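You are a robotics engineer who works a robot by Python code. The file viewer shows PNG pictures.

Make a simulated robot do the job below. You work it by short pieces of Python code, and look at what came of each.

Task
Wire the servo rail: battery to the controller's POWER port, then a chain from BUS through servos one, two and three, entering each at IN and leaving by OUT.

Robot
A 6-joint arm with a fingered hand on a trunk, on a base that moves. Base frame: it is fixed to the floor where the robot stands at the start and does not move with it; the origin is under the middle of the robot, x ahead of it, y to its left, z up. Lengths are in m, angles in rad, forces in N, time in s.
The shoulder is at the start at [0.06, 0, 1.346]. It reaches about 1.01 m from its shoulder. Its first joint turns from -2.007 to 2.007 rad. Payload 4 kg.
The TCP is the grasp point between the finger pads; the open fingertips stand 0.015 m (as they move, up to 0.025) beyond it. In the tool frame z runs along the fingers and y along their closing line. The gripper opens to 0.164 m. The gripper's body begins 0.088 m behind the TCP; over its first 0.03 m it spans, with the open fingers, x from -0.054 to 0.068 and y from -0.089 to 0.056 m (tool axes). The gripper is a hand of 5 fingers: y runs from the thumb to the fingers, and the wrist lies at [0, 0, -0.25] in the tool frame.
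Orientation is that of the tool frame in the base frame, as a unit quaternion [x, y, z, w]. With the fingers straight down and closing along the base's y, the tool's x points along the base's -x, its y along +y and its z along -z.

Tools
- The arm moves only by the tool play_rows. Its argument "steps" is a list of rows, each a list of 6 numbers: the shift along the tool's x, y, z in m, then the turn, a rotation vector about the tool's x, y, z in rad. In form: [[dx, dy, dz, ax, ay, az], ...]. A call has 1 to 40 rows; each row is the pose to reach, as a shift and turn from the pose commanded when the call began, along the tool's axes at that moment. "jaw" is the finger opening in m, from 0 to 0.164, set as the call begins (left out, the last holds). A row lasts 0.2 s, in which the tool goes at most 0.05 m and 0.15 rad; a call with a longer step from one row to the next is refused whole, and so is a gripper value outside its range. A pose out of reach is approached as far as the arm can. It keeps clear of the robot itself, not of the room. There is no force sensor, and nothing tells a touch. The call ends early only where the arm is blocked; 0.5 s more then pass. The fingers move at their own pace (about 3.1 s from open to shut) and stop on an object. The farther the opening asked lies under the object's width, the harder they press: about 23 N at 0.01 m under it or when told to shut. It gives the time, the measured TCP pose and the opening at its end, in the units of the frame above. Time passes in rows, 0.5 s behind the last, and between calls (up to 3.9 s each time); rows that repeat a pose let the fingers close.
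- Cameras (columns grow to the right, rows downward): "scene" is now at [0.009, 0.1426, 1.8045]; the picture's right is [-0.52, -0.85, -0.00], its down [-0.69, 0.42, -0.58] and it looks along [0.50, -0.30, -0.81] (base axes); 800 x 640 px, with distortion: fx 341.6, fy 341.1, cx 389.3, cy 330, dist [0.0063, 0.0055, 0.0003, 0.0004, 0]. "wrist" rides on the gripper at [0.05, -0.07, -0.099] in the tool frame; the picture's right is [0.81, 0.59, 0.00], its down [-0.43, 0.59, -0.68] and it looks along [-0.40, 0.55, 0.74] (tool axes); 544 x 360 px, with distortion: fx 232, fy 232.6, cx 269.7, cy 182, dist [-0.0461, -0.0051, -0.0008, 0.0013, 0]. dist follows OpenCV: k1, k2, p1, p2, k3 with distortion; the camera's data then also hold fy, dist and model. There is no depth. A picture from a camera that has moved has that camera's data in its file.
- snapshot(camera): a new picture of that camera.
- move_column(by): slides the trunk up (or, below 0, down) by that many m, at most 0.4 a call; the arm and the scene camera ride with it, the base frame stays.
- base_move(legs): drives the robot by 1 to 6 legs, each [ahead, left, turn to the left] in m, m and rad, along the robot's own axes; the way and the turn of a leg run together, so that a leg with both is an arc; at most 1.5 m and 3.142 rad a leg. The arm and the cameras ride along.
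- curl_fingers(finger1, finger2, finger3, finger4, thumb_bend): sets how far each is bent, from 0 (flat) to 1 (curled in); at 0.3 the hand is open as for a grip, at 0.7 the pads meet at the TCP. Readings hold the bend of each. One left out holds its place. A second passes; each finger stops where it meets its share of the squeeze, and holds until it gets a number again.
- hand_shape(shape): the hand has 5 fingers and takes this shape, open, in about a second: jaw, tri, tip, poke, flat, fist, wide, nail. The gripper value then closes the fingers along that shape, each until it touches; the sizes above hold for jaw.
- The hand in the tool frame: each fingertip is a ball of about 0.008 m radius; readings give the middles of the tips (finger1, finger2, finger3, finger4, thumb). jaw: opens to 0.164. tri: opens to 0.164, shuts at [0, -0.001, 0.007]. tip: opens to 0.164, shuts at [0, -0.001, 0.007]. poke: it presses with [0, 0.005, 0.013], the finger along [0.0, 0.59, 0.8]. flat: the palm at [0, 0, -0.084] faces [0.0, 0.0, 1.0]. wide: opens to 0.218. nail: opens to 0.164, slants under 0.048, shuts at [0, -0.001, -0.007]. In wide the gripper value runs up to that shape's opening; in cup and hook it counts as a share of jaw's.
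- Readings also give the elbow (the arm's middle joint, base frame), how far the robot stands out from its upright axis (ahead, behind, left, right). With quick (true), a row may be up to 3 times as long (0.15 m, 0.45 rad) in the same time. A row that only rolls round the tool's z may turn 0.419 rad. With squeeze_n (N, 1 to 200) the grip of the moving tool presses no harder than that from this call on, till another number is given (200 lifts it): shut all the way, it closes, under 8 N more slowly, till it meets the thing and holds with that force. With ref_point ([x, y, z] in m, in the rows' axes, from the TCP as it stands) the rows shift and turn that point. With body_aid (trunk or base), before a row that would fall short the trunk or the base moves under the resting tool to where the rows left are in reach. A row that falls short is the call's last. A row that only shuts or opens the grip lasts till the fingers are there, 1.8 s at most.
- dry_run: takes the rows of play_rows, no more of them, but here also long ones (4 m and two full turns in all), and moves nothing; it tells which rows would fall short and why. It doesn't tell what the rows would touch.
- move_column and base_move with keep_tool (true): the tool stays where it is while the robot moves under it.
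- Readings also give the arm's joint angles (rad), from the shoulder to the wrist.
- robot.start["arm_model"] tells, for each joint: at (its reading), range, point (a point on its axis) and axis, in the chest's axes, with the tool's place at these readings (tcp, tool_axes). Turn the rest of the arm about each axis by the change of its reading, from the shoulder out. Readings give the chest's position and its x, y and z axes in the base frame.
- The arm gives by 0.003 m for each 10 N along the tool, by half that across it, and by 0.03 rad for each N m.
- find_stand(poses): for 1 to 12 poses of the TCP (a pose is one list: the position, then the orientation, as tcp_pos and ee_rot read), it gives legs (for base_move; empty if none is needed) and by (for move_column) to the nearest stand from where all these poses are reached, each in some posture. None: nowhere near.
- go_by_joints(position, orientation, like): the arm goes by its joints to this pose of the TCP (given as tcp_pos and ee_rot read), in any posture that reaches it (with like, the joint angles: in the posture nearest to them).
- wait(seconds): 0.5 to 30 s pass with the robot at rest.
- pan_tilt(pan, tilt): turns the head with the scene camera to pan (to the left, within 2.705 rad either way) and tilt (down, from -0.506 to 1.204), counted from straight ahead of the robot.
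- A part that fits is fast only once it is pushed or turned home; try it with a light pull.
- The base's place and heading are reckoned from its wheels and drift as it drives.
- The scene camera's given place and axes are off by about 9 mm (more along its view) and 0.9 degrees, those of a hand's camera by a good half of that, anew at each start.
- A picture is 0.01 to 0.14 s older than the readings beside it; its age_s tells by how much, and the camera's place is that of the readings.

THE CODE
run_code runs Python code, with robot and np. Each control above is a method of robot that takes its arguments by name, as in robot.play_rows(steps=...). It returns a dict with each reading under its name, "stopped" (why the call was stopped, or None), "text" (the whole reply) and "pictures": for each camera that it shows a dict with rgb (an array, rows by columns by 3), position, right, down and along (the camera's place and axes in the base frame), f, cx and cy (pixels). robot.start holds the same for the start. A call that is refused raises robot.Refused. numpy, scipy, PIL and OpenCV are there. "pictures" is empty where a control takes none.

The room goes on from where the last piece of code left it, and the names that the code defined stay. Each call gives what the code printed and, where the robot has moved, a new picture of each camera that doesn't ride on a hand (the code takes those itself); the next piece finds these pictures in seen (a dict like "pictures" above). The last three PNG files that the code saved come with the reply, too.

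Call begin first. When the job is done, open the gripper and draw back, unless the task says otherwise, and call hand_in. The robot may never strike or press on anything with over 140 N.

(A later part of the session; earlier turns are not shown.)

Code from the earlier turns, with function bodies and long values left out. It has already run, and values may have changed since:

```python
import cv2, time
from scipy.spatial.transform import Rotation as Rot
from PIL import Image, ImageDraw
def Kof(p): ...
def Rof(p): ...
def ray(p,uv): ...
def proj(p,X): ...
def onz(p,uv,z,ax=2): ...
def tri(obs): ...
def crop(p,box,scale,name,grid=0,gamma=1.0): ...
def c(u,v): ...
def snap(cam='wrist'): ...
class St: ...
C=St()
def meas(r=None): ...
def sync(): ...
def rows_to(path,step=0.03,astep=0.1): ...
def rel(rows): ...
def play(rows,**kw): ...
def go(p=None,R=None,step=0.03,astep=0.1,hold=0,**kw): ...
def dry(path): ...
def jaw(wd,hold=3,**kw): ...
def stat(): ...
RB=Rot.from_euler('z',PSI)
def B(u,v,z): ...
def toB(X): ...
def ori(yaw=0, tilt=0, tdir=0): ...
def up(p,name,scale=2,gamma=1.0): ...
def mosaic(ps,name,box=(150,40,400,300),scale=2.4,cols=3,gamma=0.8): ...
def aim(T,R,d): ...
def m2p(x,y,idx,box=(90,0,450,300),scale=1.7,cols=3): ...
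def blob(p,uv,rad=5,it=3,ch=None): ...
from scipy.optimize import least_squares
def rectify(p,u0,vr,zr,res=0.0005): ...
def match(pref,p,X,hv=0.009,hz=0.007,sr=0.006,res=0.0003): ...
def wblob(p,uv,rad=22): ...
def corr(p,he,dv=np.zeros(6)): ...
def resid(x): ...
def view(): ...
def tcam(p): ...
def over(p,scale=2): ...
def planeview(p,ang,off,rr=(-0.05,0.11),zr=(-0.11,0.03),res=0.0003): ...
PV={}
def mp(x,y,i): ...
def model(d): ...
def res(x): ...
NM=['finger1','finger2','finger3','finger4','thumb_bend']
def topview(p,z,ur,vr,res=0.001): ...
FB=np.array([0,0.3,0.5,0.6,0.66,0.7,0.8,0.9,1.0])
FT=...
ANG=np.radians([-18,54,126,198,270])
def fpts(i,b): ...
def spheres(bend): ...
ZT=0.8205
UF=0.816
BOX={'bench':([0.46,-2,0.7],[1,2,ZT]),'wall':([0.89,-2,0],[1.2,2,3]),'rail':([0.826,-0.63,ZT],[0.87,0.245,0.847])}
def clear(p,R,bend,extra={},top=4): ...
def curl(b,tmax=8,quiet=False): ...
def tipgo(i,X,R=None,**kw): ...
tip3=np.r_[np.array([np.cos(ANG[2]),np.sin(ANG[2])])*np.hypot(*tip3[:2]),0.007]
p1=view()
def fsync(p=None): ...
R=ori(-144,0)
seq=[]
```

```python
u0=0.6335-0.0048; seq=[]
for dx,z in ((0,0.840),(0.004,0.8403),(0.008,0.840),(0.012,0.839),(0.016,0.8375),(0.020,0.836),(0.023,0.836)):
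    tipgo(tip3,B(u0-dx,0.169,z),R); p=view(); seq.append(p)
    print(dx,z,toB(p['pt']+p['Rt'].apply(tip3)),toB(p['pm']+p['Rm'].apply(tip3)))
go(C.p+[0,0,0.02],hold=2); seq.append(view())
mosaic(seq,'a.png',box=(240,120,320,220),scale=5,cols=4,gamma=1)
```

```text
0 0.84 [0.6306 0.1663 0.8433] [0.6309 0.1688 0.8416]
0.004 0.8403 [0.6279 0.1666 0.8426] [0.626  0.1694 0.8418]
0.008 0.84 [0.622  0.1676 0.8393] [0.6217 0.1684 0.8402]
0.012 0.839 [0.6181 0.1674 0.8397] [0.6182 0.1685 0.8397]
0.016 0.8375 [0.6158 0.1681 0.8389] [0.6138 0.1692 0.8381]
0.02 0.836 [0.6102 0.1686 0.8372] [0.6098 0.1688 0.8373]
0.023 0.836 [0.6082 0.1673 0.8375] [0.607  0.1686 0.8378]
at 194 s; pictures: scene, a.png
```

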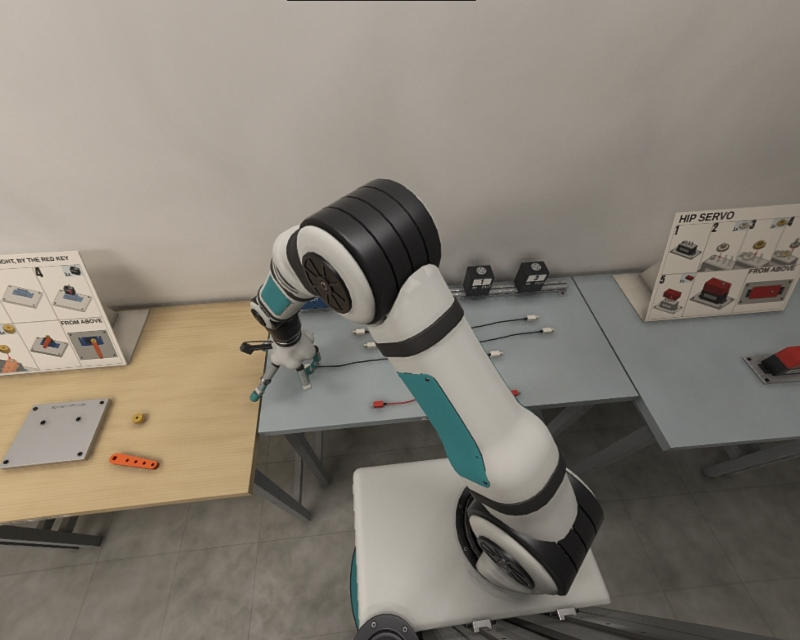

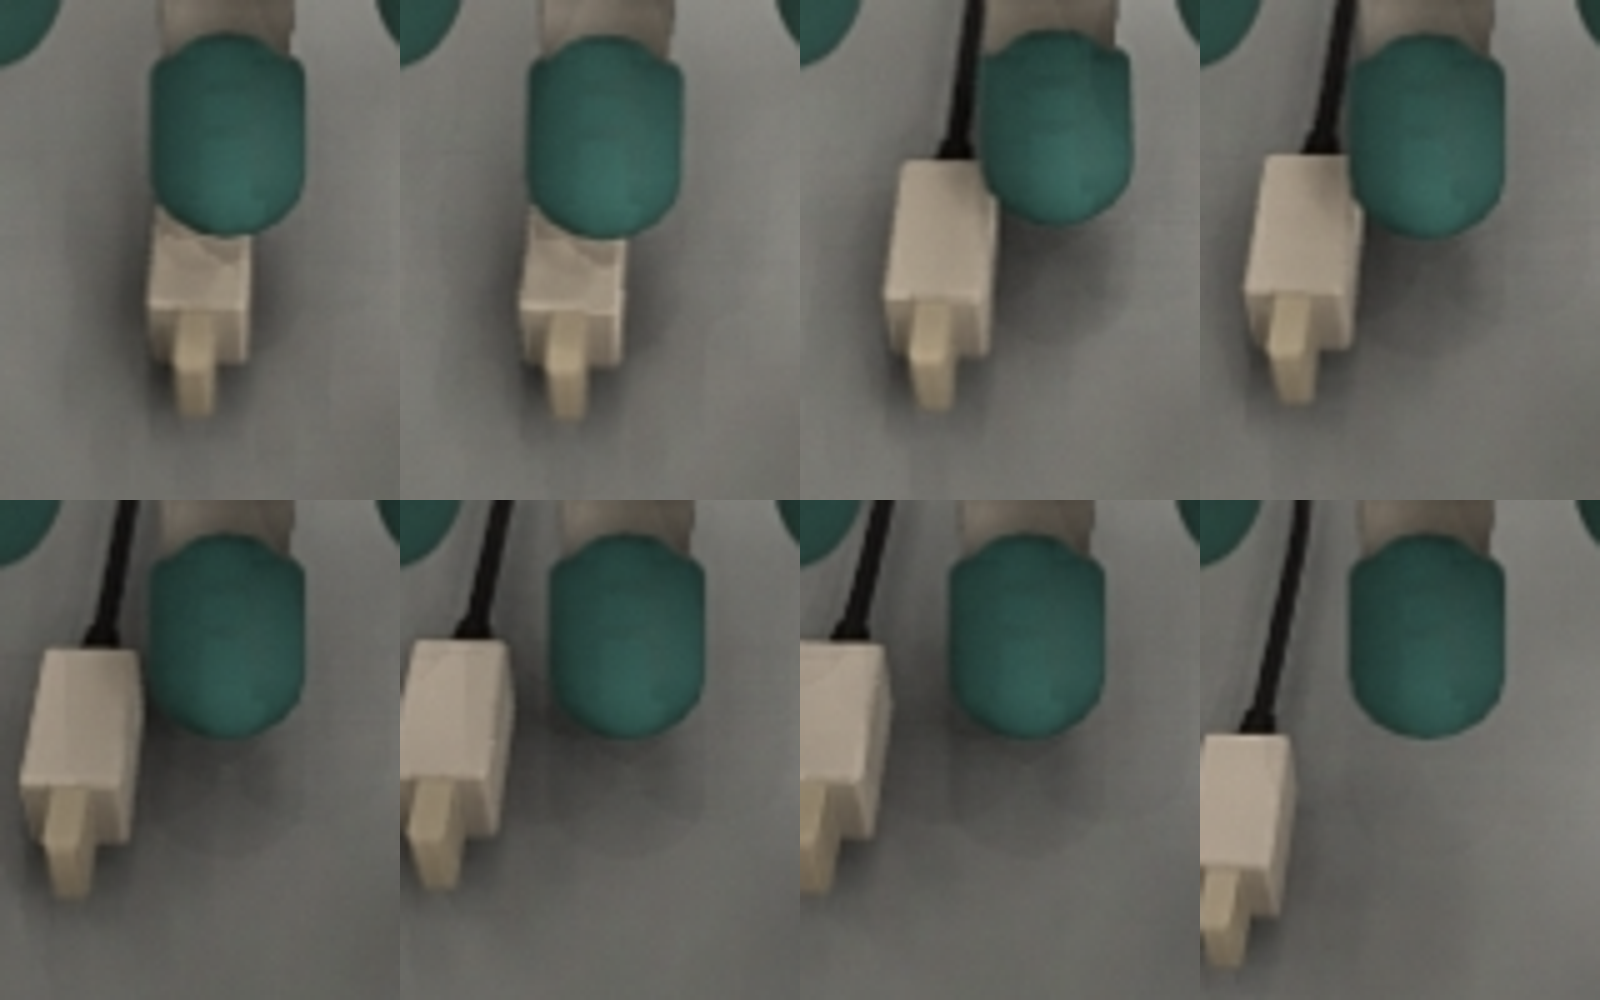

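```python
mosaic(seq[:4],'a.png',box=(230,130,400,290),scale=4.5,cols=2,gamma=1)
for p in seq[:4]:
    Xb=B(0.6838,0.0038,0.8286); uv=wblob(p,proj(p,Xb),rad=12); print(uv, uv-proj(p,Xb), p['age_s'], (p['Rt']*p['Rc'].inv()).as_rotvec())
```

```text
[317.9959 279.6236] [0.4608 3.8571] 0.076 [-0.0029 -0.0027 -0.0002]
[321.4803 278.4714] [1.5113 1.981 ] 0.077 [-0.0023 -0.0017 -0.0008]
[325.7974 281.0537] [0.2786 1.3589] 0.088 [-0.0012 -0.0011 -0.0024]
[330.1743 282.0647] [1.4008 2.7973] 0.089 [-0.0018  0.0007 -0.0019]
at 194 s; pictures: a.png
```

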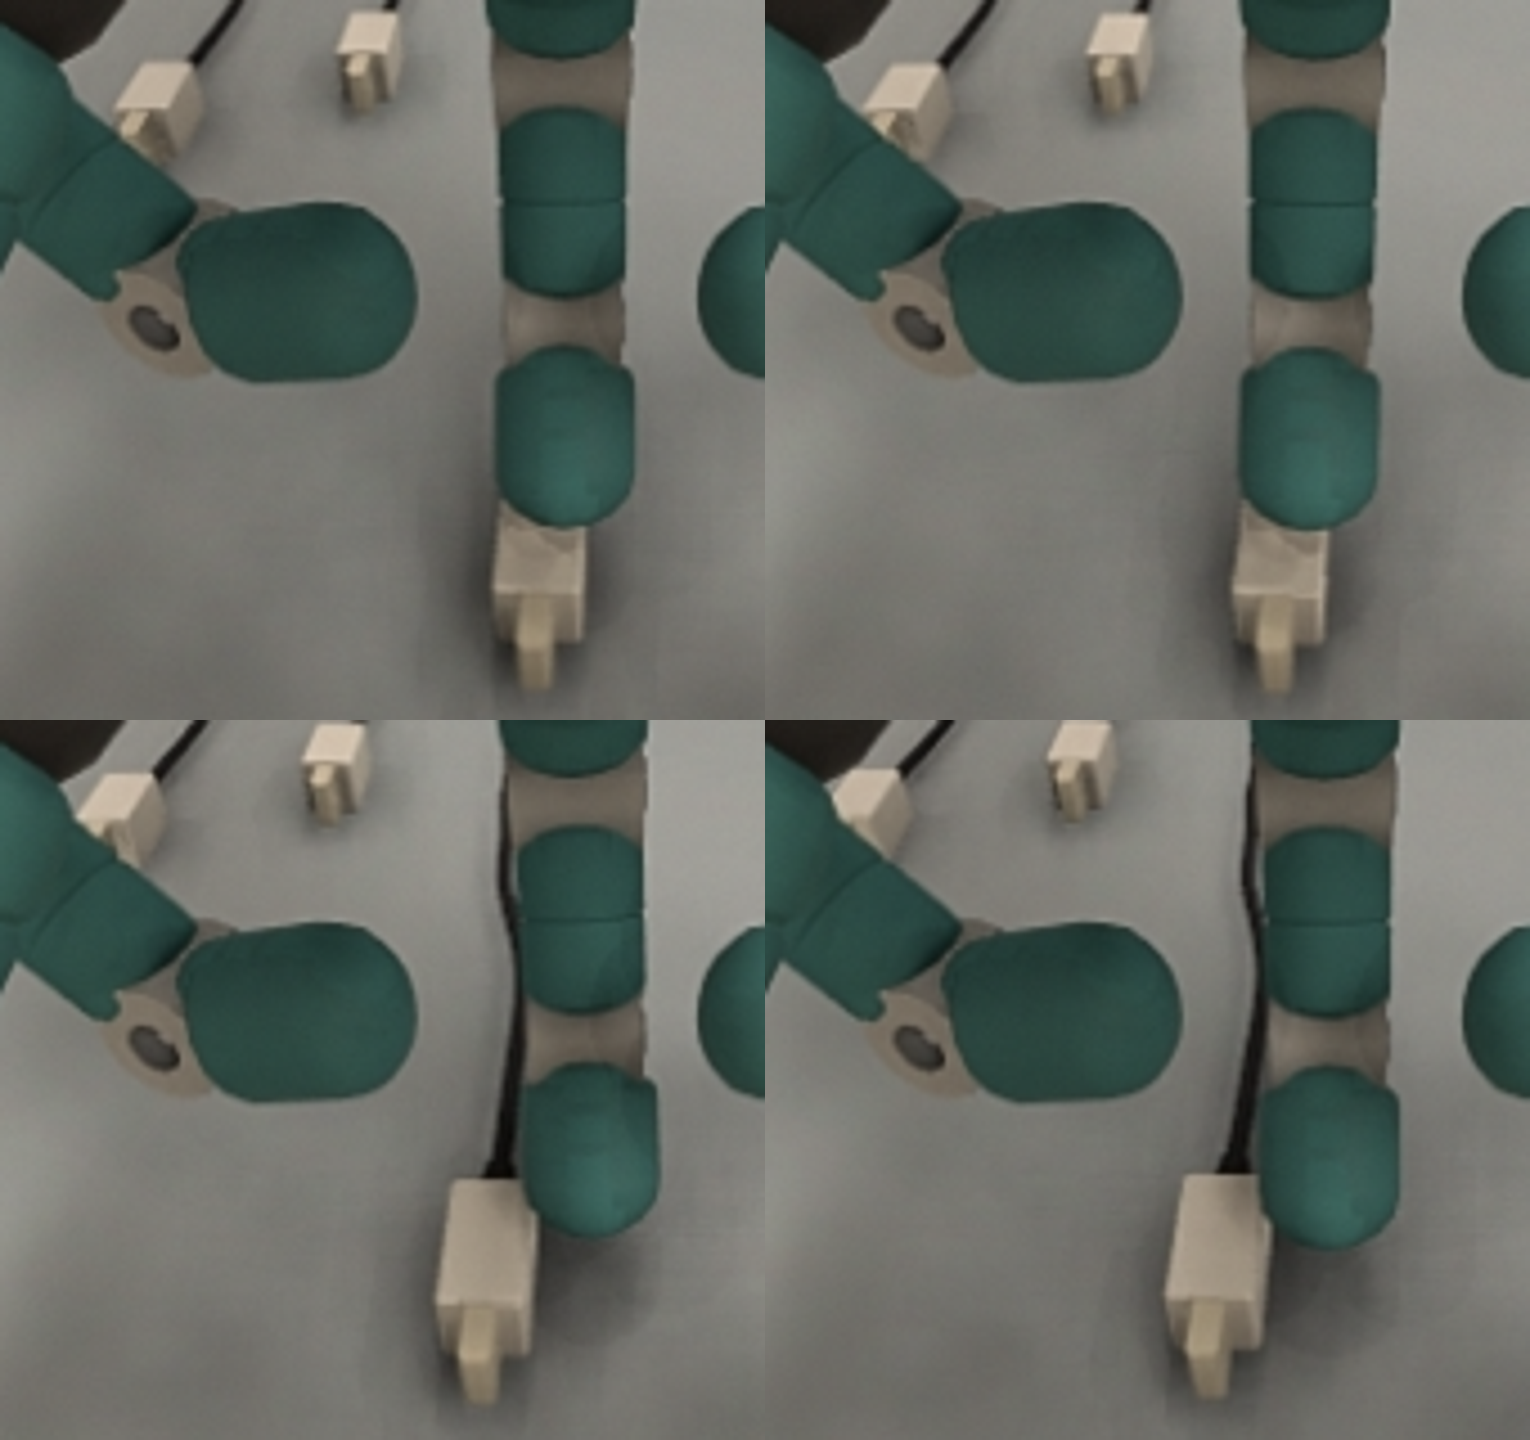

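```python
from scipy.ndimage import map_coordinates, gaussian_filter
# plug frame: origin at the body's front-face centre, x nose, y = nose's wide direction, z = nose's thin direction (up when plugged)
WP=[(np.array([-.0238,-.0061,-.0065]),np.array([0,.0061,.0065])),(np.array([0,-.0059,-.0023]),np.array([.0088,.0059,.0023]))]
def box_edges(boxes):
    E=[]
    for bi,(lo,hi) in enumerate(boxes):
        for ax in range(3):
            o=[a for a in range(3) if a!=ax]
            for s0 in (0,1):
                for s1 in (0,1):
                    a=np.zeros(3); a[o[0]]=(lo,hi)[s0][o[0]]; a[o[1]]=(lo,hi)[s1][o[1]]; b=a.copy(); a[ax]=lo[ax]; b[ax]=hi[ax]
                    n0=np.zeros(3); n0[o[0]]=2*s0-1; n1=np.zeros(3); n1[o[1]]=2*s1-1
                    if bi==1 and ax!=0 and a[0]==lo[0]: continue
                    E.append((a,b,n0,n1))
    return E
def vis_pts(cam,p,R,boxes,sp=0.0012):
    c=R.inv().apply(cam['position']-p); P=[];D=[];S=[]
    for a,b,n0,n1 in box_edges(boxes):
        f0=(c-a)@n0>0; f1=(c-a)@n1>0
        if not(f0 or f1): continue
        L=np.linalg.norm(b-a); n=max(2,int(L/sp))
        for t in (np.arange(n)+.5)/n:
            if min(t,1-t)*L<0.0008: continue
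            x=a+(b-a)*t; d=c-x; ok=True
            for lo,hi in boxes:
                t0=(lo+1e-4-x)/d; t1=(hi-1e-4-x)/d
                if np.minimum(t0,t1).max()<np.maximum(t0,t1).min() and np.maximum(t0,t1).min()>0: ok=False
            if ok: P.append(x); D.append((b-a)/L); S.append(f0!=f1)
    return np.array(P),np.array(D),np.array(S)
def tealmask(rgb,dil=2):
    a=rgb.astype(float); m=(a[...,1]-a[...,0])>0.22*a[...,1]+4
    return cv2.dilate(m.astype(np.uint8),np.ones((2*dil+1,2*dil+1),np.uint8))>0
def fit_plug(cams,p,R,boxes=None,free=(1,1,1,1,1,1),prior=None,srs=(5,3,2,1.5,1.5),verbose=True,inner=0.5):
    boxes=boxes or WP; free=np.array(free,bool); p0,R0=np.array(p,float),R
    prior=np.array(prior if prior is not None else [.01,.01,.01,.3,.3,.3])
    G=[gaussian_filter(c['rgb'].astype(float),(0.6,0.6,0)) for c in cams]; TM=[tealmask(c['rgb']) for c in cams]
    x=np.zeros(6)
    def pose(x): return p0+x[:3], Rot.from_rotvec(x[3:])*R0
    for sr in srs:
        p,R=pose(x); M=[]
        for cam,g,tm in zip(cams,G,TM):
            P,D,S=vis_pts(cam,p,R,boxes); uv=proj(cam,p+R.apply(P)); t=proj(cam,p+R.apply(P+D*1e-4))-uv; t/=np.linalg.norm(t,axis=1)[:,None]; n=np.c_[-t[:,1],t[:,0]]
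            s=np.arange(-sr-.5,sr+.51,.25); Q=uv[:,None]+n[:,None]*s[None,:,None]
            pr=np.stack([map_coordinates(g[...,k],[Q[...,1],Q[...,0]],order=3,mode='nearest',prefilter=False) for k in range(3)],-1)
            dr=pr[:,4:]-pr[:,:-4]; mag=np.sqrt((dr.mean(2))**2+4*(dr[...,0]-dr[...,2])**2); ss=s[2:-2]
            k=(mag*np.exp(-ss**2/(2*(sr*.9)**2))).argmax(1); ii=np.arange(len(k)); k=np.clip(k,1,len(ss)-2)
            for _ in range(2): k=np.clip(k+(mag[ii,k+1]>mag[ii,k])*1-(mag[ii,k-1]>mag[ii,k])*1,1,len(ss)-2)
            m0,m1,m2=mag[ii,k-1],mag[ii,k],mag[ii,k+1]; off=ss[k]+.25*np.clip(.5*(m0-m2)/np.minimum(m0-2*m1+m2,-1e-6),-1,1)
            q=uv+n*off[:,None]; w=np.clip(m1/12,0,1)*(m1>2.5)*(m1>=m0)*(m1>=m2)*np.where(S,1,inner)
            qi=np.clip(np.round(uv).astype(int),0,[g.shape[1]-1,g.shape[0]-1]); w=w*~tm[qi[:,1],qi[:,0]]
            if 'occ' in cam: w=w*~cam['occ'][qi[:,1],qi[:,0]]
            M.append((cam,P,n,q,w))
        def f(y):
            xx=x.copy(); xx[free]=y; p,R=pose(xx)
            return np.concatenate([((proj(cam,p+R.apply(P))-q)*n).sum(1)*w/0.4 for cam,P,n,q,w in M]+[xx/prior])
        s_=least_squares(f,x[free],loss='cauchy',f_scale=max(1,sr/1.5),x_scale=np.array([.001]*3+[.03]*3)[free]); x[free]=s_.x
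    nw=sum((m[4]>0.2).sum() for m in M); rms=np.sqrt((s_.fun[:-6]**2).sum()/max(nw,1))*.4
    if verbose: print('fit n',nw,'rms px %.2f'%rms,'sd',np.sqrt(np.diag(np.linalg.inv(s_.jac.T@s_.jac)))*1e3)
    return pose(x)
def draw_plug(cam,p,R,boxes=None,half=(45,40),scale=7,gamma=1.0,marks=(),center=None):
    boxes=boxes or WP
    c=np.round(proj(cam,p+R.apply([-0.008,0,0])) if center is None else center).astype(int); box=(c[0]-half[0],c[1]-half[1],c[0]+half[0],c[1]+half[1])
    im=crop(cam,box,scale,None,gamma=gamma); d=ImageDraw.Draw(im)
    P,_,_=vis_pts(cam,p,R,boxes,0.001)
    for uv in (proj(cam,p+R.apply(P))-box[:2]+.5)*scale: d.ellipse([uv[0]-1,uv[1]-1,uv[0]+1,uv[1]+1],fill=(255,0,255))
    for X in marks:
        uv=(proj(cam,X)-box[:2]+.5)*scale; d.ellipse([uv[0]-1.5,uv[1]-1.5,uv[0]+1.5,uv[1]+1.5],fill=(255,255,0))
    return np.array(im.rotate(180))
def sheet(ims,name,cols=3):
    ims=list(ims)
    while len(ims)%cols: ims.append(np.zeros_like(ims[0]))
    Image.fromarray(np.vstack([np.hstack(ims[i:i+cols]) for i in range(0,len(ims),cols)])).save(name)
def Rp(yaw,roll=0): return RB*Rot.from_euler('z',yaw,degrees=True)*Rot.from_euler('x',roll,degrees=True)
def show(p,R): print('plug at',toB(p),'yaw,pitch,roll',(RB.inv()*R).as_euler('ZYX',degrees=True).round(1))
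p,R=fit_plug(list(PV.values()),B(0.6338,0.1807,0.8266),Rp(88,90)); show(p,R)
ims=[draw_plug(c_,p,R) for c_ in PV.values()]
for c_ in (seq[-1],seq[3]):
    p2,R2=fit_plug([c_],p,R,free=(1,1,0,0,0,1)); show(p2,R2); ims.append(draw_plug(c_,p2,R2))
sheet(ims,'a.png')
```

```text
fit n 328 rms px 0.41 sd [0.0649 0.069  0.1159 8.7547 8.5949 4.8853]
plug at [0.6346 0.1809 0.825 ] yaw,pitch,roll [89.1 -0.6 89.4]
fit n 109 rms px 0.23 sd [0.0526 0.1143 4.9505]
plug at [0.6344 0.1816 0.825 ] yaw,pitch,roll [89.2 -0.6 89.4]
fit n 91 rms px 0.31 sd [0.0459 0.2182 5.104 ]
plug at [0.6346 0.1778 0.825 ] yaw,pitch,roll [88.9 -0.6 89.4]
at 194 s; pictures: a.png
```

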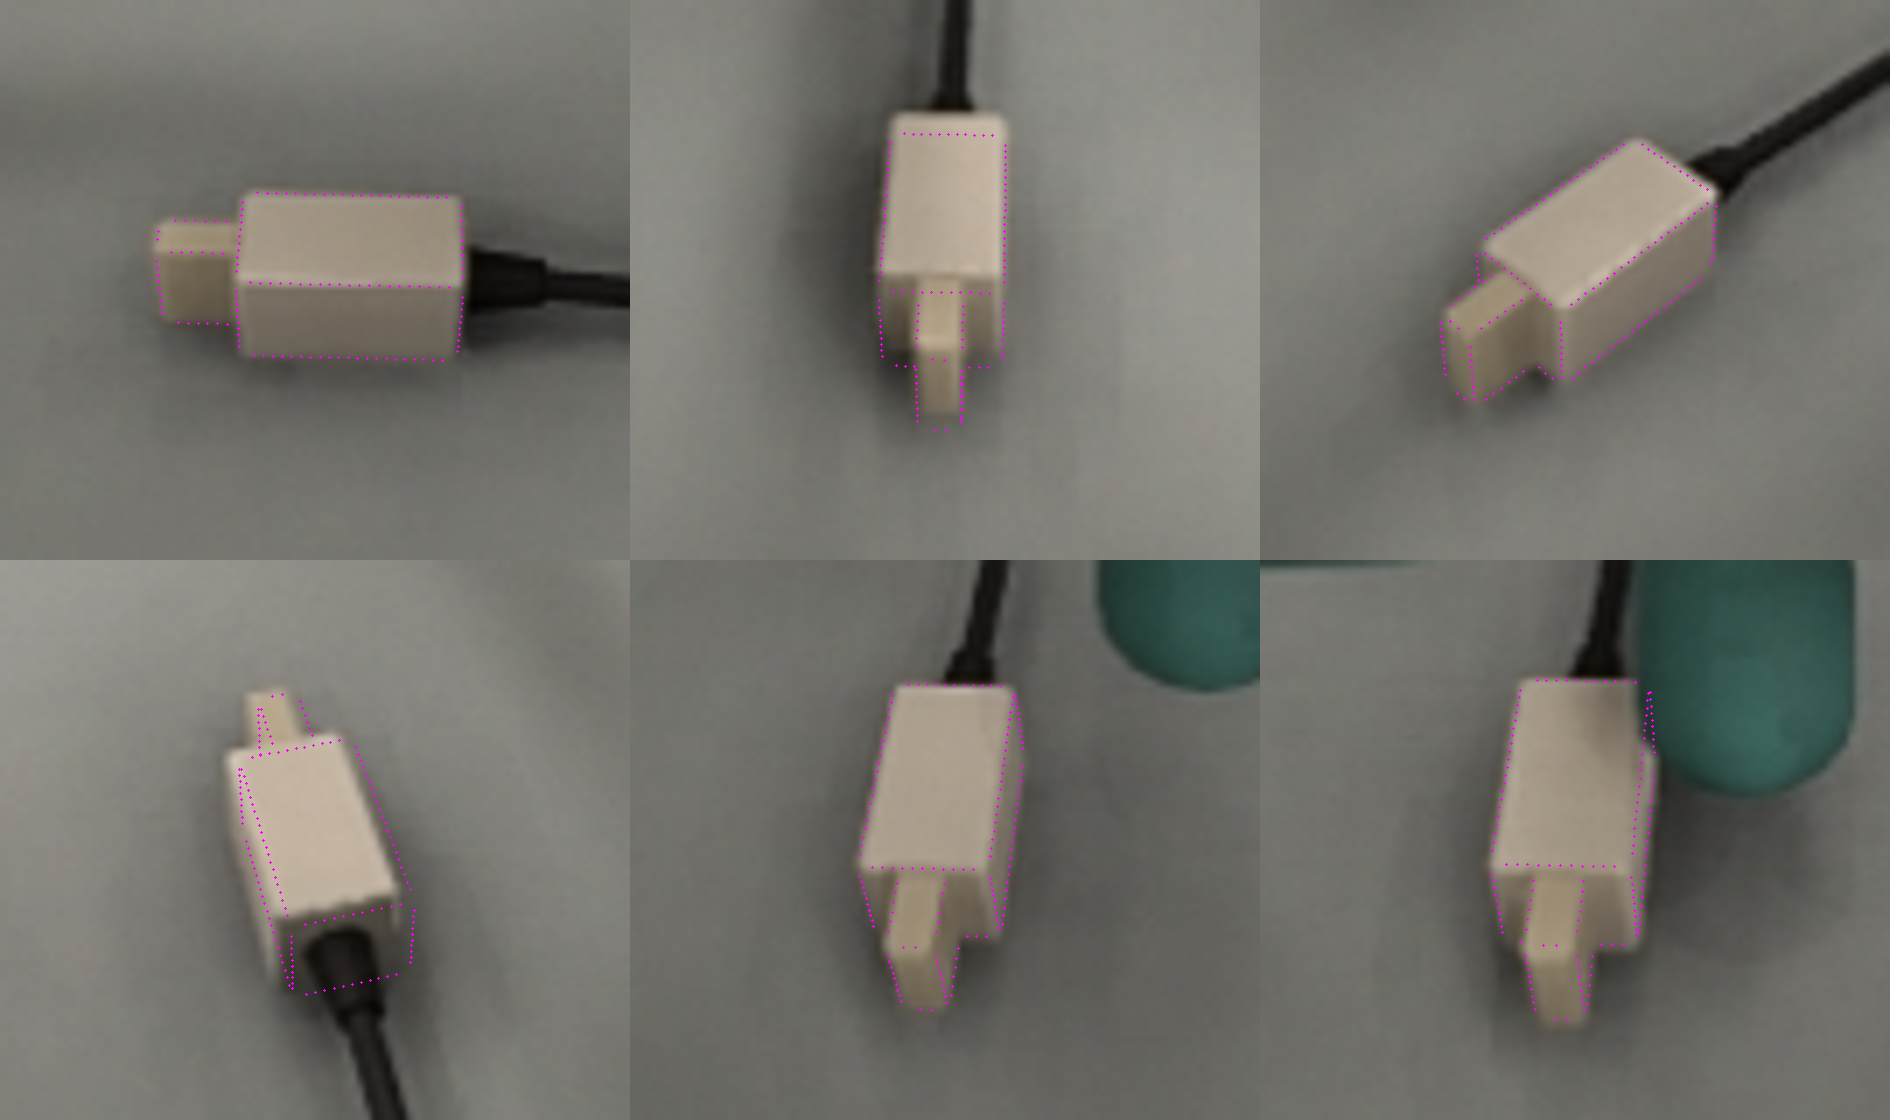

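```python
go(C.p+[0,0,0.03]); C.r=robot.hand_shape(shape='poke'); C.r=robot.wait(seconds=4); print(C.r['fingertips'])
tipP=np.array([0,0.0002,0.007])
def rollpose(uc,vc,phi,s=0.0065,delta=0.002,rho=0.0098,lead=30):
    c=np.array([-s,0.012+rho]); c*=1-delta/np.linalg.norm(c); f=np.radians(phi)
    x=c[0]*np.cos(f)+c[1]*np.sin(f); z=-c[0]*np.sin(f)+c[1]*np.cos(f)
    R=RB*Rot.from_euler('y',-(phi-lead),degrees=True)*RB.inv()*ori(-144,0)
    return B(uc-0.0065-x,vc,ZT+z),R
X,R=rollpose(0.6342,0.168,0,delta=-0.012)
print(clear(X-R.apply(tipP),R,[.5,.5,.5,.5,.7]))
tipgo(tipP,X+[0,0,0.02],R); tipgo(tipP,X,R,hold=2); p1=fsync(); seq=[p1]
X,R=rollpose(0.6342,0.168,0,delta=-0.003); tipgo(tipP,X,R,hold=1); seq.append(view())
mosaic(seq,'a.png',box=(200,110,340,220),scale=5,cols=2,gamma=1)
pp,RR=fit_plug([seq[-1]],B(0.6342,0.180,0.8265),Rp(89,90),free=(1,1,0,0,0,1)); show(pp,RR)
print(toB(seq[-1]['pt']+seq[-1]['Rt'].apply(tipP)),toB(X))
```

```text
[[0.0256, -0.0094, -0.032], [0.0159, 0.0221, -0.0309], [-0.0159, 0.0221, -0.0317], [-0.0258, -0.0084, -0.0304], [0.0, -0.0001, 0.0069]]
[(1.8, 'finger2.2', 'bench'), (10.8, 'finger1.2', 'bench'), (25.4, 'finger3.2', 'bench'), (27.7, 'thumb_bend.2', 'bench')]
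fit n 76 rms px 0.31 sd [0.0789 0.165  6.611 ]
plug at [0.633  0.1793 0.8265] yaw,pitch,roll [88.6  0.  90. ]
[0.6361 0.1677 0.8454] [0.6351 0.168  0.8452]
at 203 s; pictures: scene, a.png
```

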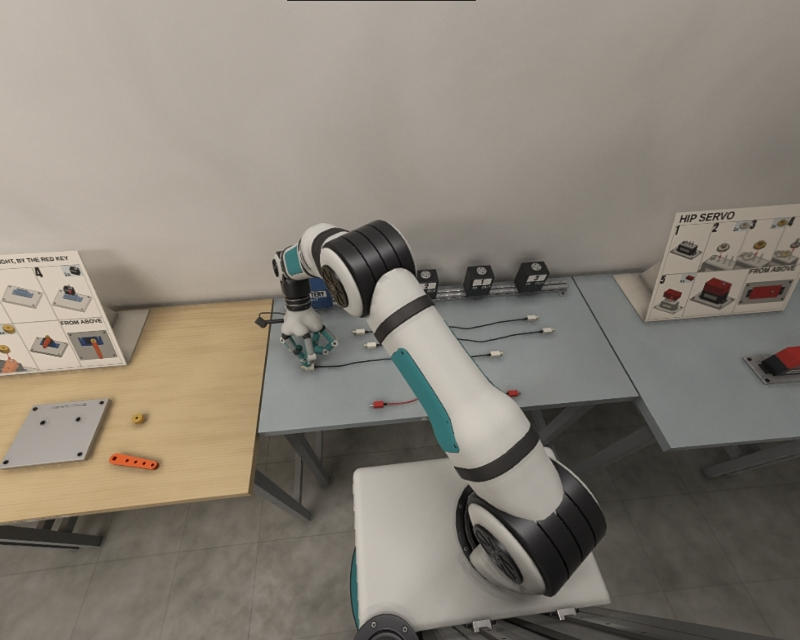

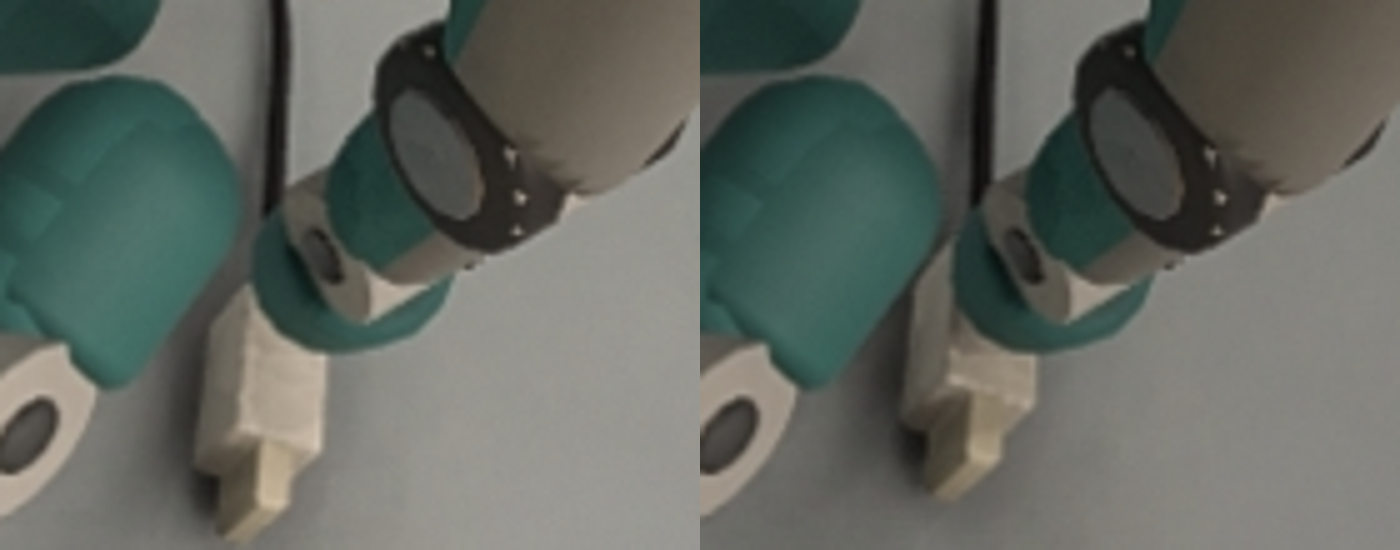

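```python
uc=0.632; seq=[]
for phi in (0,12,24,36,48,60):
    X,R=rollpose(uc,0.168,phi,delta=0.002); tipgo(tipP,X,R,astep=0.07); p=view(); seq.append(p)
    print(phi,toB(X),toB(p['pt']+p['Rt'].apply(tipP)),C.r['fingertips'][4])
mosaic(seq,'a.png',box=(225,110,325,210),scale=5,cols=3,gamma=1)
```

```text
0 [0.6314 0.168  0.8404] [0.6338 0.1685 0.8425] [0.0, 0.0006, 0.0058]
12 [0.6272 0.168  0.8412] [0.6292 0.1683 0.8439] [0.0003, 0.0004, 0.0067]
24 [0.6228 0.168  0.8411] [0.6241 0.1686 0.842 ] [0.0003, 0.0004, 0.0067]
36 [0.6186 0.168  0.8401] [0.6178 0.1679 0.8408] [0.0002, 0.0005, 0.007]
48 [0.6147 0.168  0.8382] [0.6157 0.1685 0.8383] [-0.0004, -0.0009, 0.0073]
60 [0.6112 0.168  0.8356] [0.6134 0.1689 0.8373] [-0.0007, 0.0001, 0.007]
at 209 s; pictures: scene, a.png
```

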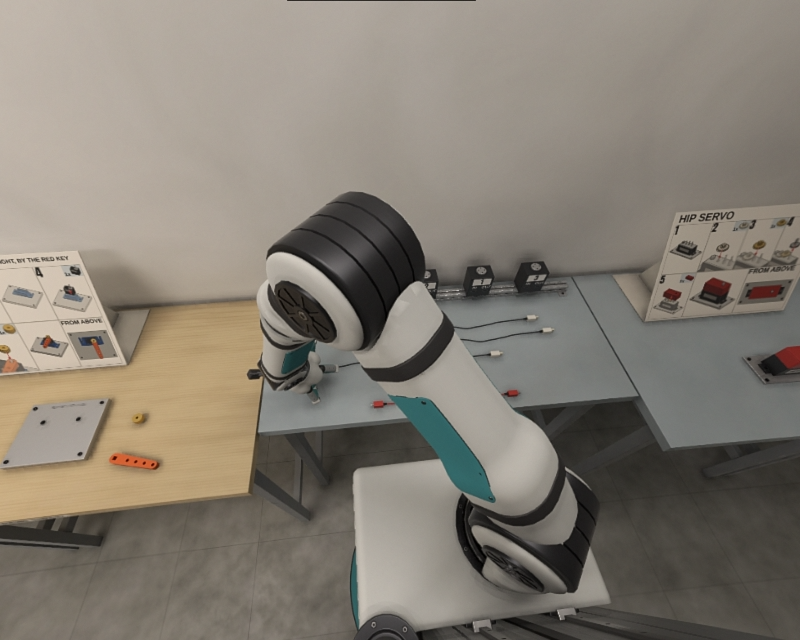

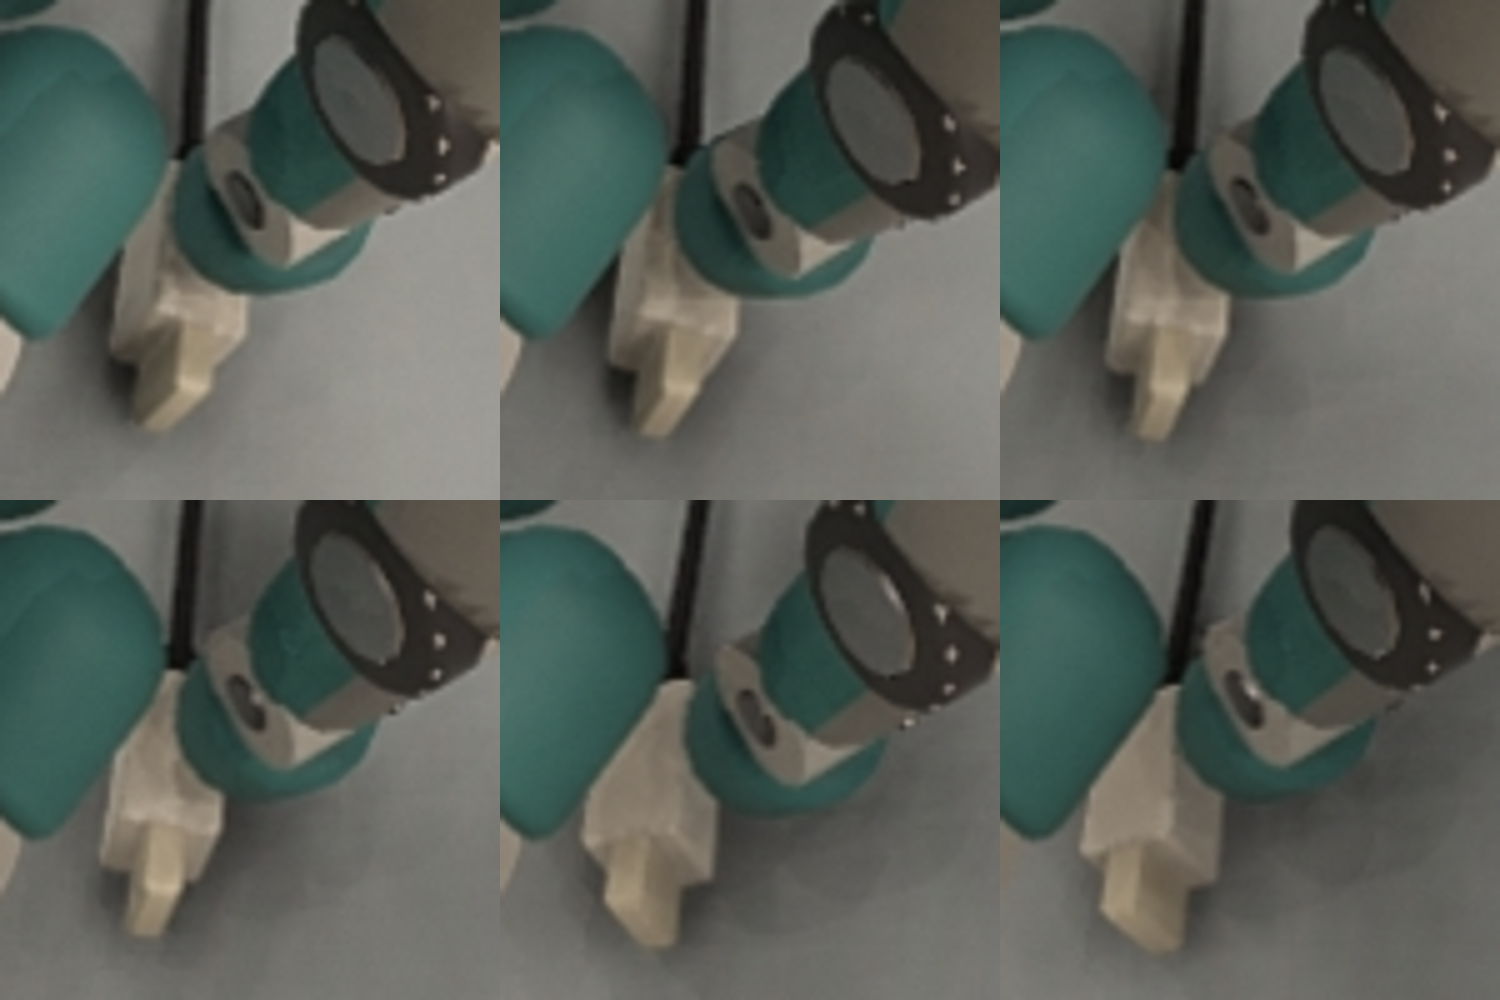

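```python
go(C.p+[0,0,0.03],hold=1); seq.append(view())
ims=[]
for c_,r0 in zip(seq,(0,3,10,15,0,0,0)):
    best=None
    for du in (0,-0.003,-0.006,-0.009):
        pp,RR=fit_plug([c_],B(0.633+du,0.1795,0.8265),Rp(89,90-r0),prior=[.005,.005,.0015,.3,.3,.1],verbose=False)
        P,_,_=vis_pts(c_,pp,RR,WP); Pm=np.vstack([P,[[0.005,0,0]]]); uv=proj(c_,pp+RR.apply([[0.0075,0,0],[0.003,0,0],[0.0075,.004,0],[0.0075,-.004,0]])).round().astype(int)
        a=c_['rgb'].astype(float)[uv[:,1],uv[:,0]]; sc=(a[:,0]-a[:,2]).sum()
        if best is None or sc>best[0]: best=(sc,pp,RR)
    show(*best[1:]); ims.append(draw_plug(c_,*best[1:],scale=5))
sheet(ims,'a.png',4)
```

```text
plug at [0.6342 0.1796 0.8263] yaw,pitch,roll [91.   6.1 89.6]
plug at [0.633  0.1782 0.8245] yaw,pitch,roll [89.1 -0.6 83.7]
plug at [0.6327 0.1802 0.8261] yaw,pitch,roll [88.4  0.6 80. ]
plug at [0.6302 0.1796 0.8279] yaw,pitch,roll [87.9  0.8 68.4]
plug at [0.6323 0.1804 0.8267] yaw,pitch,roll [88.4 -0.5 88.6]
plug at [0.6322 0.1808 0.8268] yaw,pitch,roll [88.1  0.6 88.6]
plug at [0.633  0.1805 0.8264] yaw,pitch,roll [89.6 -2.8 89.5]
at 209 s; pictures: scene, a.png
```

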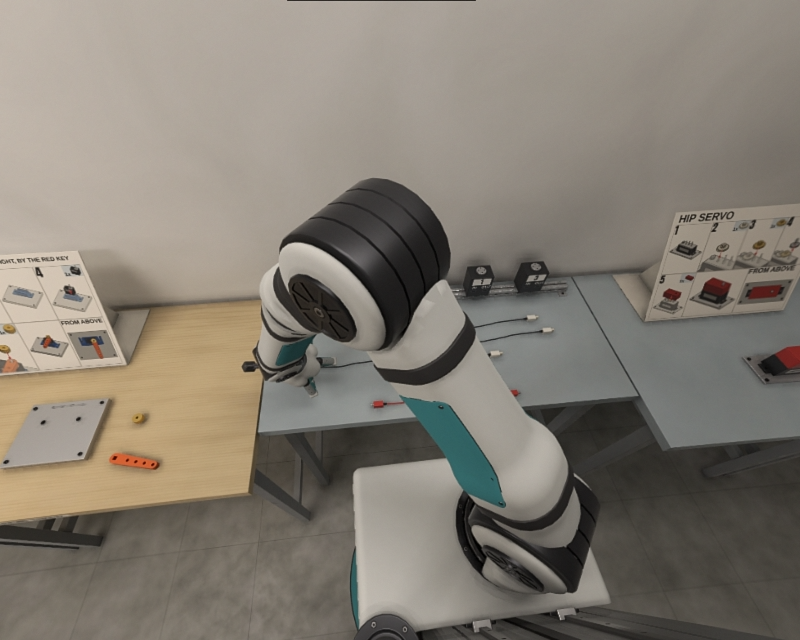

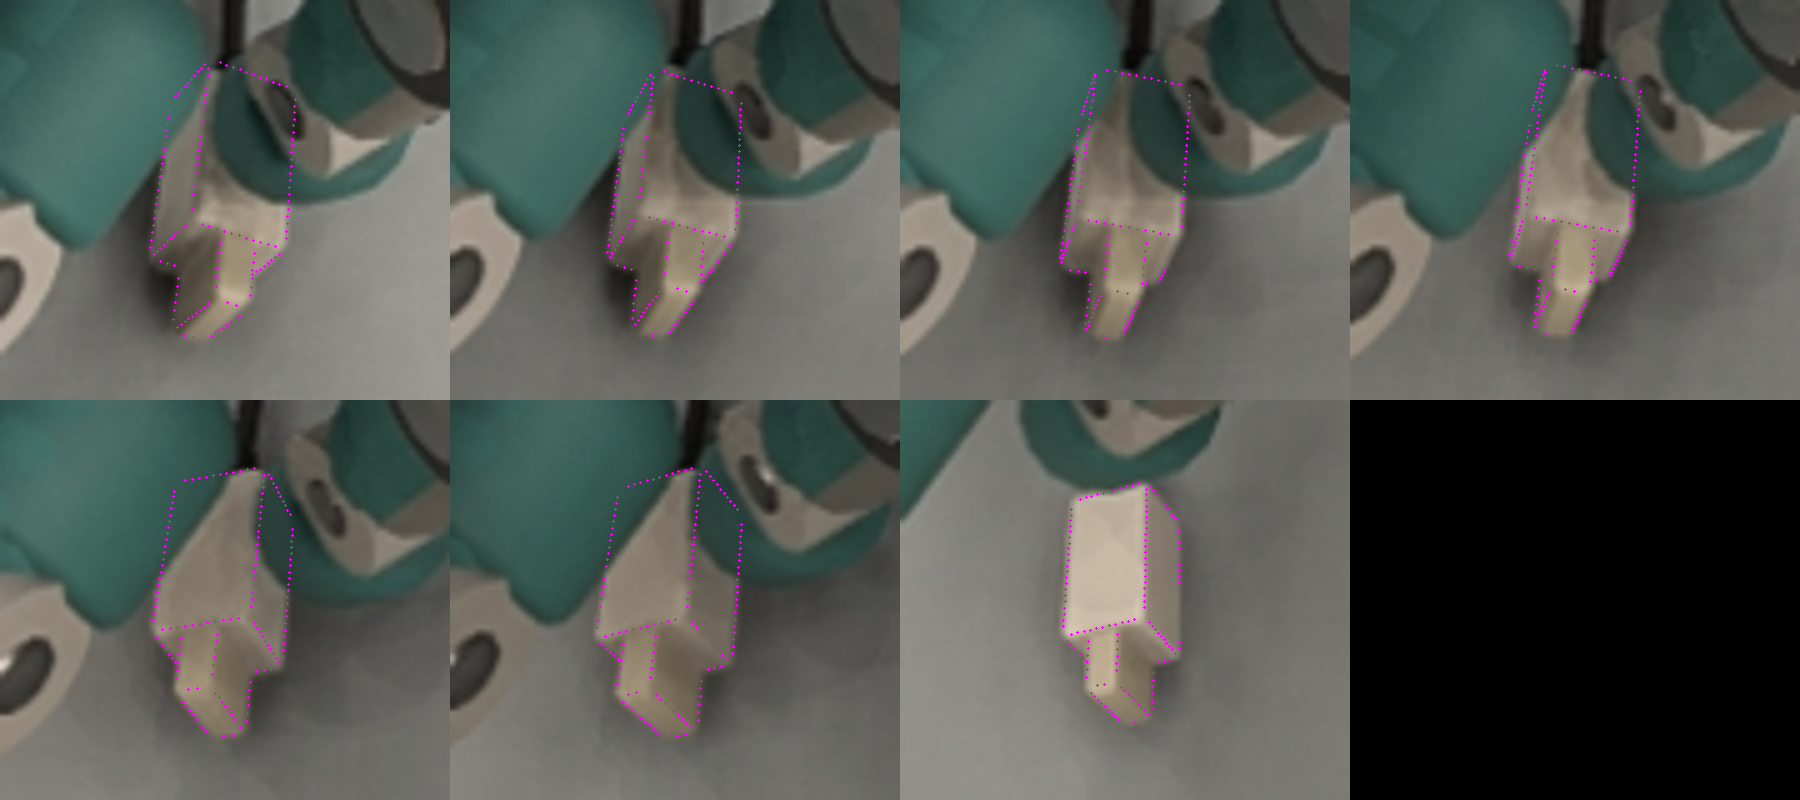

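```python
uc=0.632
X,R=rollpose(uc,0.168,0,s=0.0075,delta=-0.012); tipgo(tipP,X+[0,0,0.015],R); tipgo(tipP,X,R,hold=1)
X,R=rollpose(uc,0.168,0,s=0.0075,delta=0.004); tipgo(tipP,X,R); seq=[view()]
rows=[]
for phi in np.arange(6,61,6):
    X,R=rollpose(uc,0.168,phi,s=0.0075,delta=0.004); rows.append((X-R.apply(tipP),R))
play(rows); seq.append(view())
print(toB(X),toB(seq[-1]['pt']+seq[-1]['Rt'].apply(tipP)),C.r['fingertips'][4])
mosaic(seq,'a.png',box=(225,110,325,210),scale=6,cols=2,gamma=1)
```

```text
[0.613  0.168  0.8349] [0.6119 0.1695 0.8384] [-0.0001, 0.0015, 0.0059]
at 216 s; pictures: scene, a.png
```

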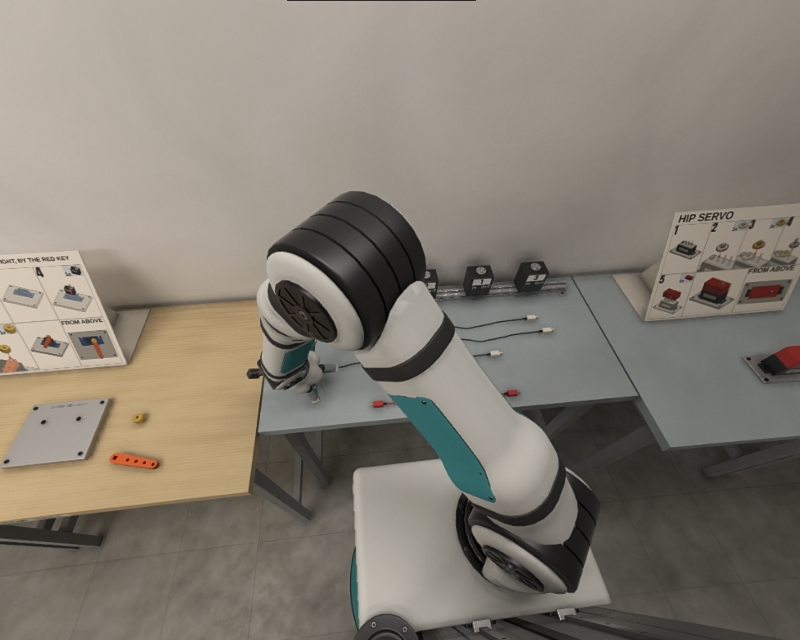

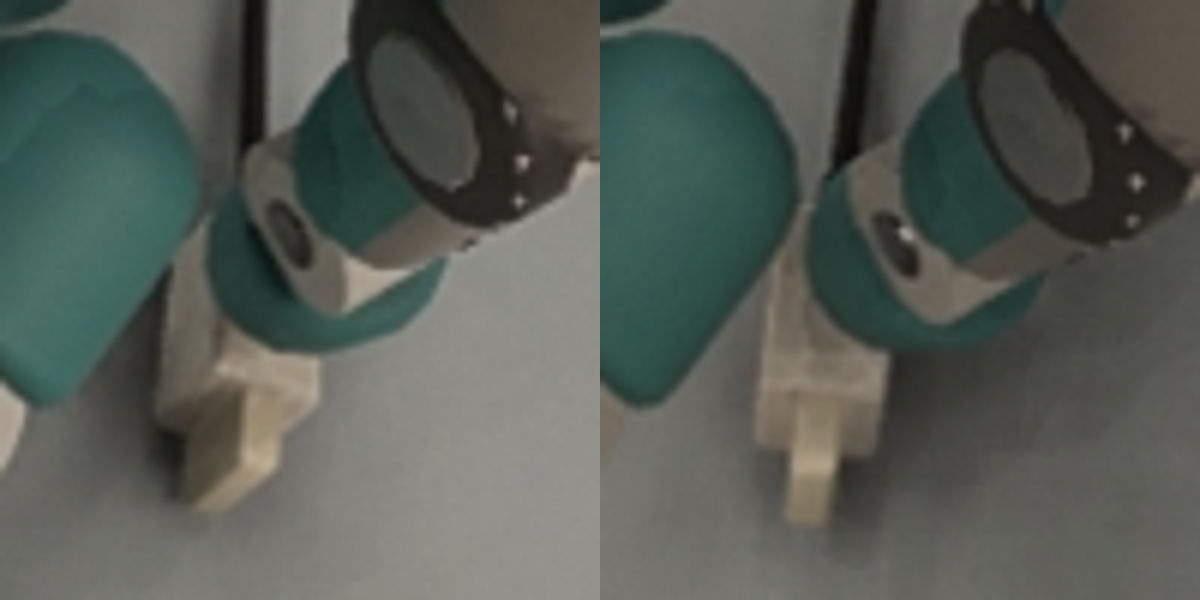

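```python
def where(c_,X0,r0):
    pp,RR=fit_plug([c_],X0,Rp(89,r0),prior=[.005,.005,.0015,.3,.3,.1],verbose=False); show(pp,RR); return pp,RR
pp,RR=where(seq[-1],B(0.622,0.1795,0.829),55); ims=[draw_plug(seq[-1],pp,RR,scale=5)]
for phi in (68,76):
    X,R=rollpose(uc,0.168,phi,s=0.0075,delta=0.004,lead=phi-35); tipgo(tipP,X,R); p=view(); seq.append(p)
    print(phi,toB(X),toB(p['pt']+p['Rt'].apply(tipP)),C.r['fingertips'][4])
    pp,RR=where(p,pp,(RB.inv()*RR).as_euler('ZYX',degrees=True)[2]-6); ims.append(draw_plug(p,pp,RR,scale=5))
sheet(ims,'a.png')
```

```text
plug at [0.6225 0.1772 0.8298] yaw,pitch,roll [ 97.8 -10.6  32.3]
68 [0.6111 0.168  0.833 ] [0.6149 0.1693 0.8357] [0.0, -0.0071, 0.0099]
plug at [0.6205 0.1731 0.83  ] yaw,pitch,roll [94.7  6.8 46.9]
76 [0.6095 0.168  0.8309] [0.6129 0.1699 0.8343] [0.0003, -0.0005, 0.0075]
plug at [0.6176 0.1744 0.8337] yaw,pitch,roll [110.8 -16.3  43.3]
at 217 s; pictures: scene, a.png
```

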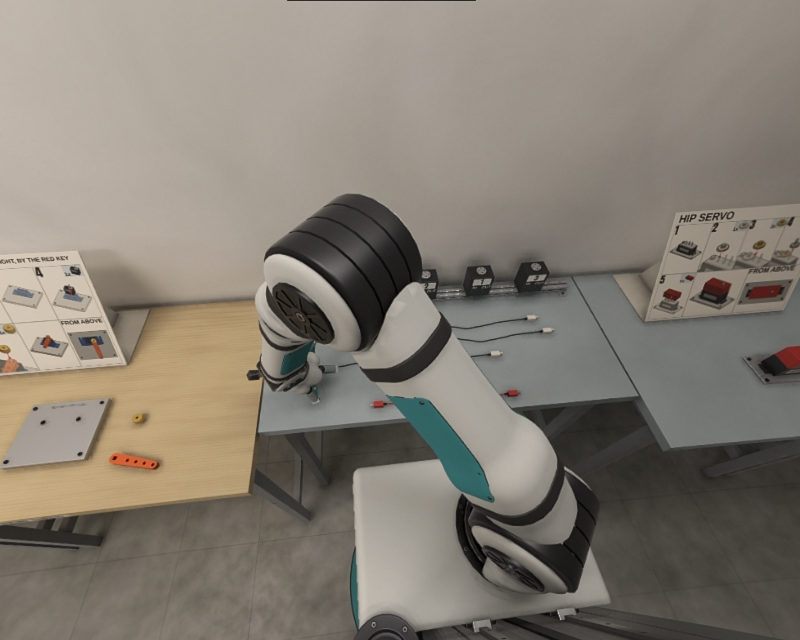

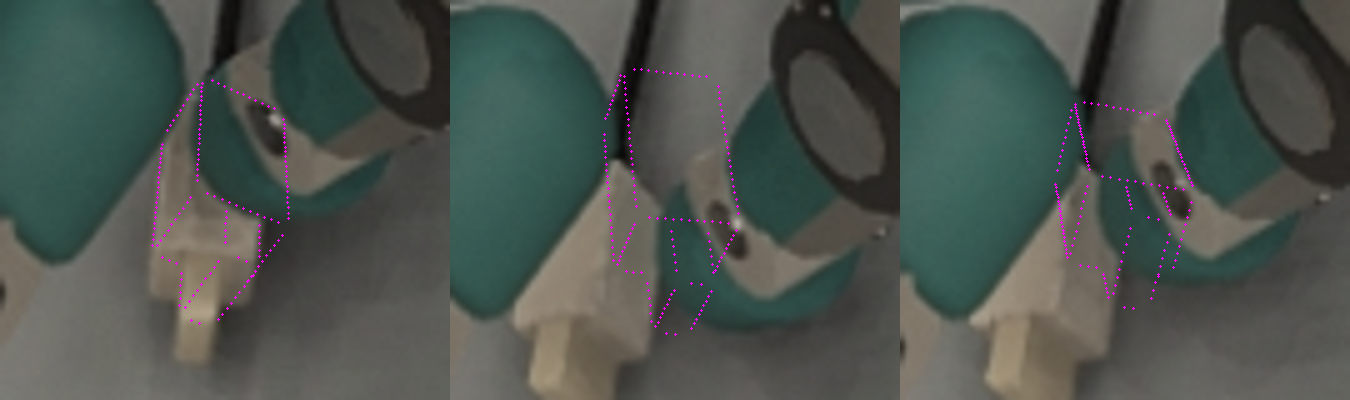

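```python
go(C.p+B(-0.005,0,0.04)); go(B(0.6,0.1,0.96),ori(-100,0),astep=0.14,hold=1)
p0=view()
C.r=robot.hand_shape(shape='fist'); C.r=robot.wait(seconds=4); print(C.r['bend'],C.r['fingertips'])
p1=view(); over(p1).rotate(180).save('a.png')
C.r=robot.hand_shape(shape='flat'); C.r=robot.wait(seconds=4); print(C.r['bend'],C.r['fingertips'])
p1=view(); over(p1).rotate(180).save('b.png')
```

```text
STOPPED/SHORT None [0.0205 0.0031 0.0061]
time_s: 220.1
tcp_pos: [0.6272, 0.0469, 0.9661]
ee_rot: [0.794, 0.604, -0.054, -0.049]
gripper_width: 0.0001
shape: poke
bend: [0.75, 0.75, 0.75, 0.75, 0.83]
fingertips: [[0.0256, -0.0094, -0.032], [0.0159, 0.0221, -0.0309], [-0.0159, 0.0221, -0.0317], [-0.0258, -0.0084, -0.0304], [0.0003, -0.0005, 0.0075]]
joint angles: [-0.534, 0.487, 0.0, 1.829, 0.091, 0.953, 0.654]
elbow: [0.3683, -0.0983, 1.4637]
joints allow a turn about the tool's z of: [2.269, -3.665]
trunk travel left (down, up): [-0.691, 0.299]
robot x, y, heading: [0.134, -0.1813, -0.088]
stands out: [0.572, 0.333, 0.357, 0.314]
che
[0.82, 0.83, 0.81, 0.8, 1.0] [[-0.0123, -0.016, -0.0178], [0.0057, -0.0122, -0.0179], [0.007, 0.0055, -0.0166], [0.0008, -0.0007, -0.0146], [-0.0002, 0.0184, -0.0344]]
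[0.58, 0.58, 0.58, 0.57, 0.77] [[0.025, -0.0034, 0.0154], [0.0138, 0.0213, 0.0152], [-0.0125, 0.0222, 0.0154], [-0.0255, -0.0015, 0.0165], [0.0, 0.026, -0.0111]]
at 231 s; pictures: scene, a.png, b.png
```

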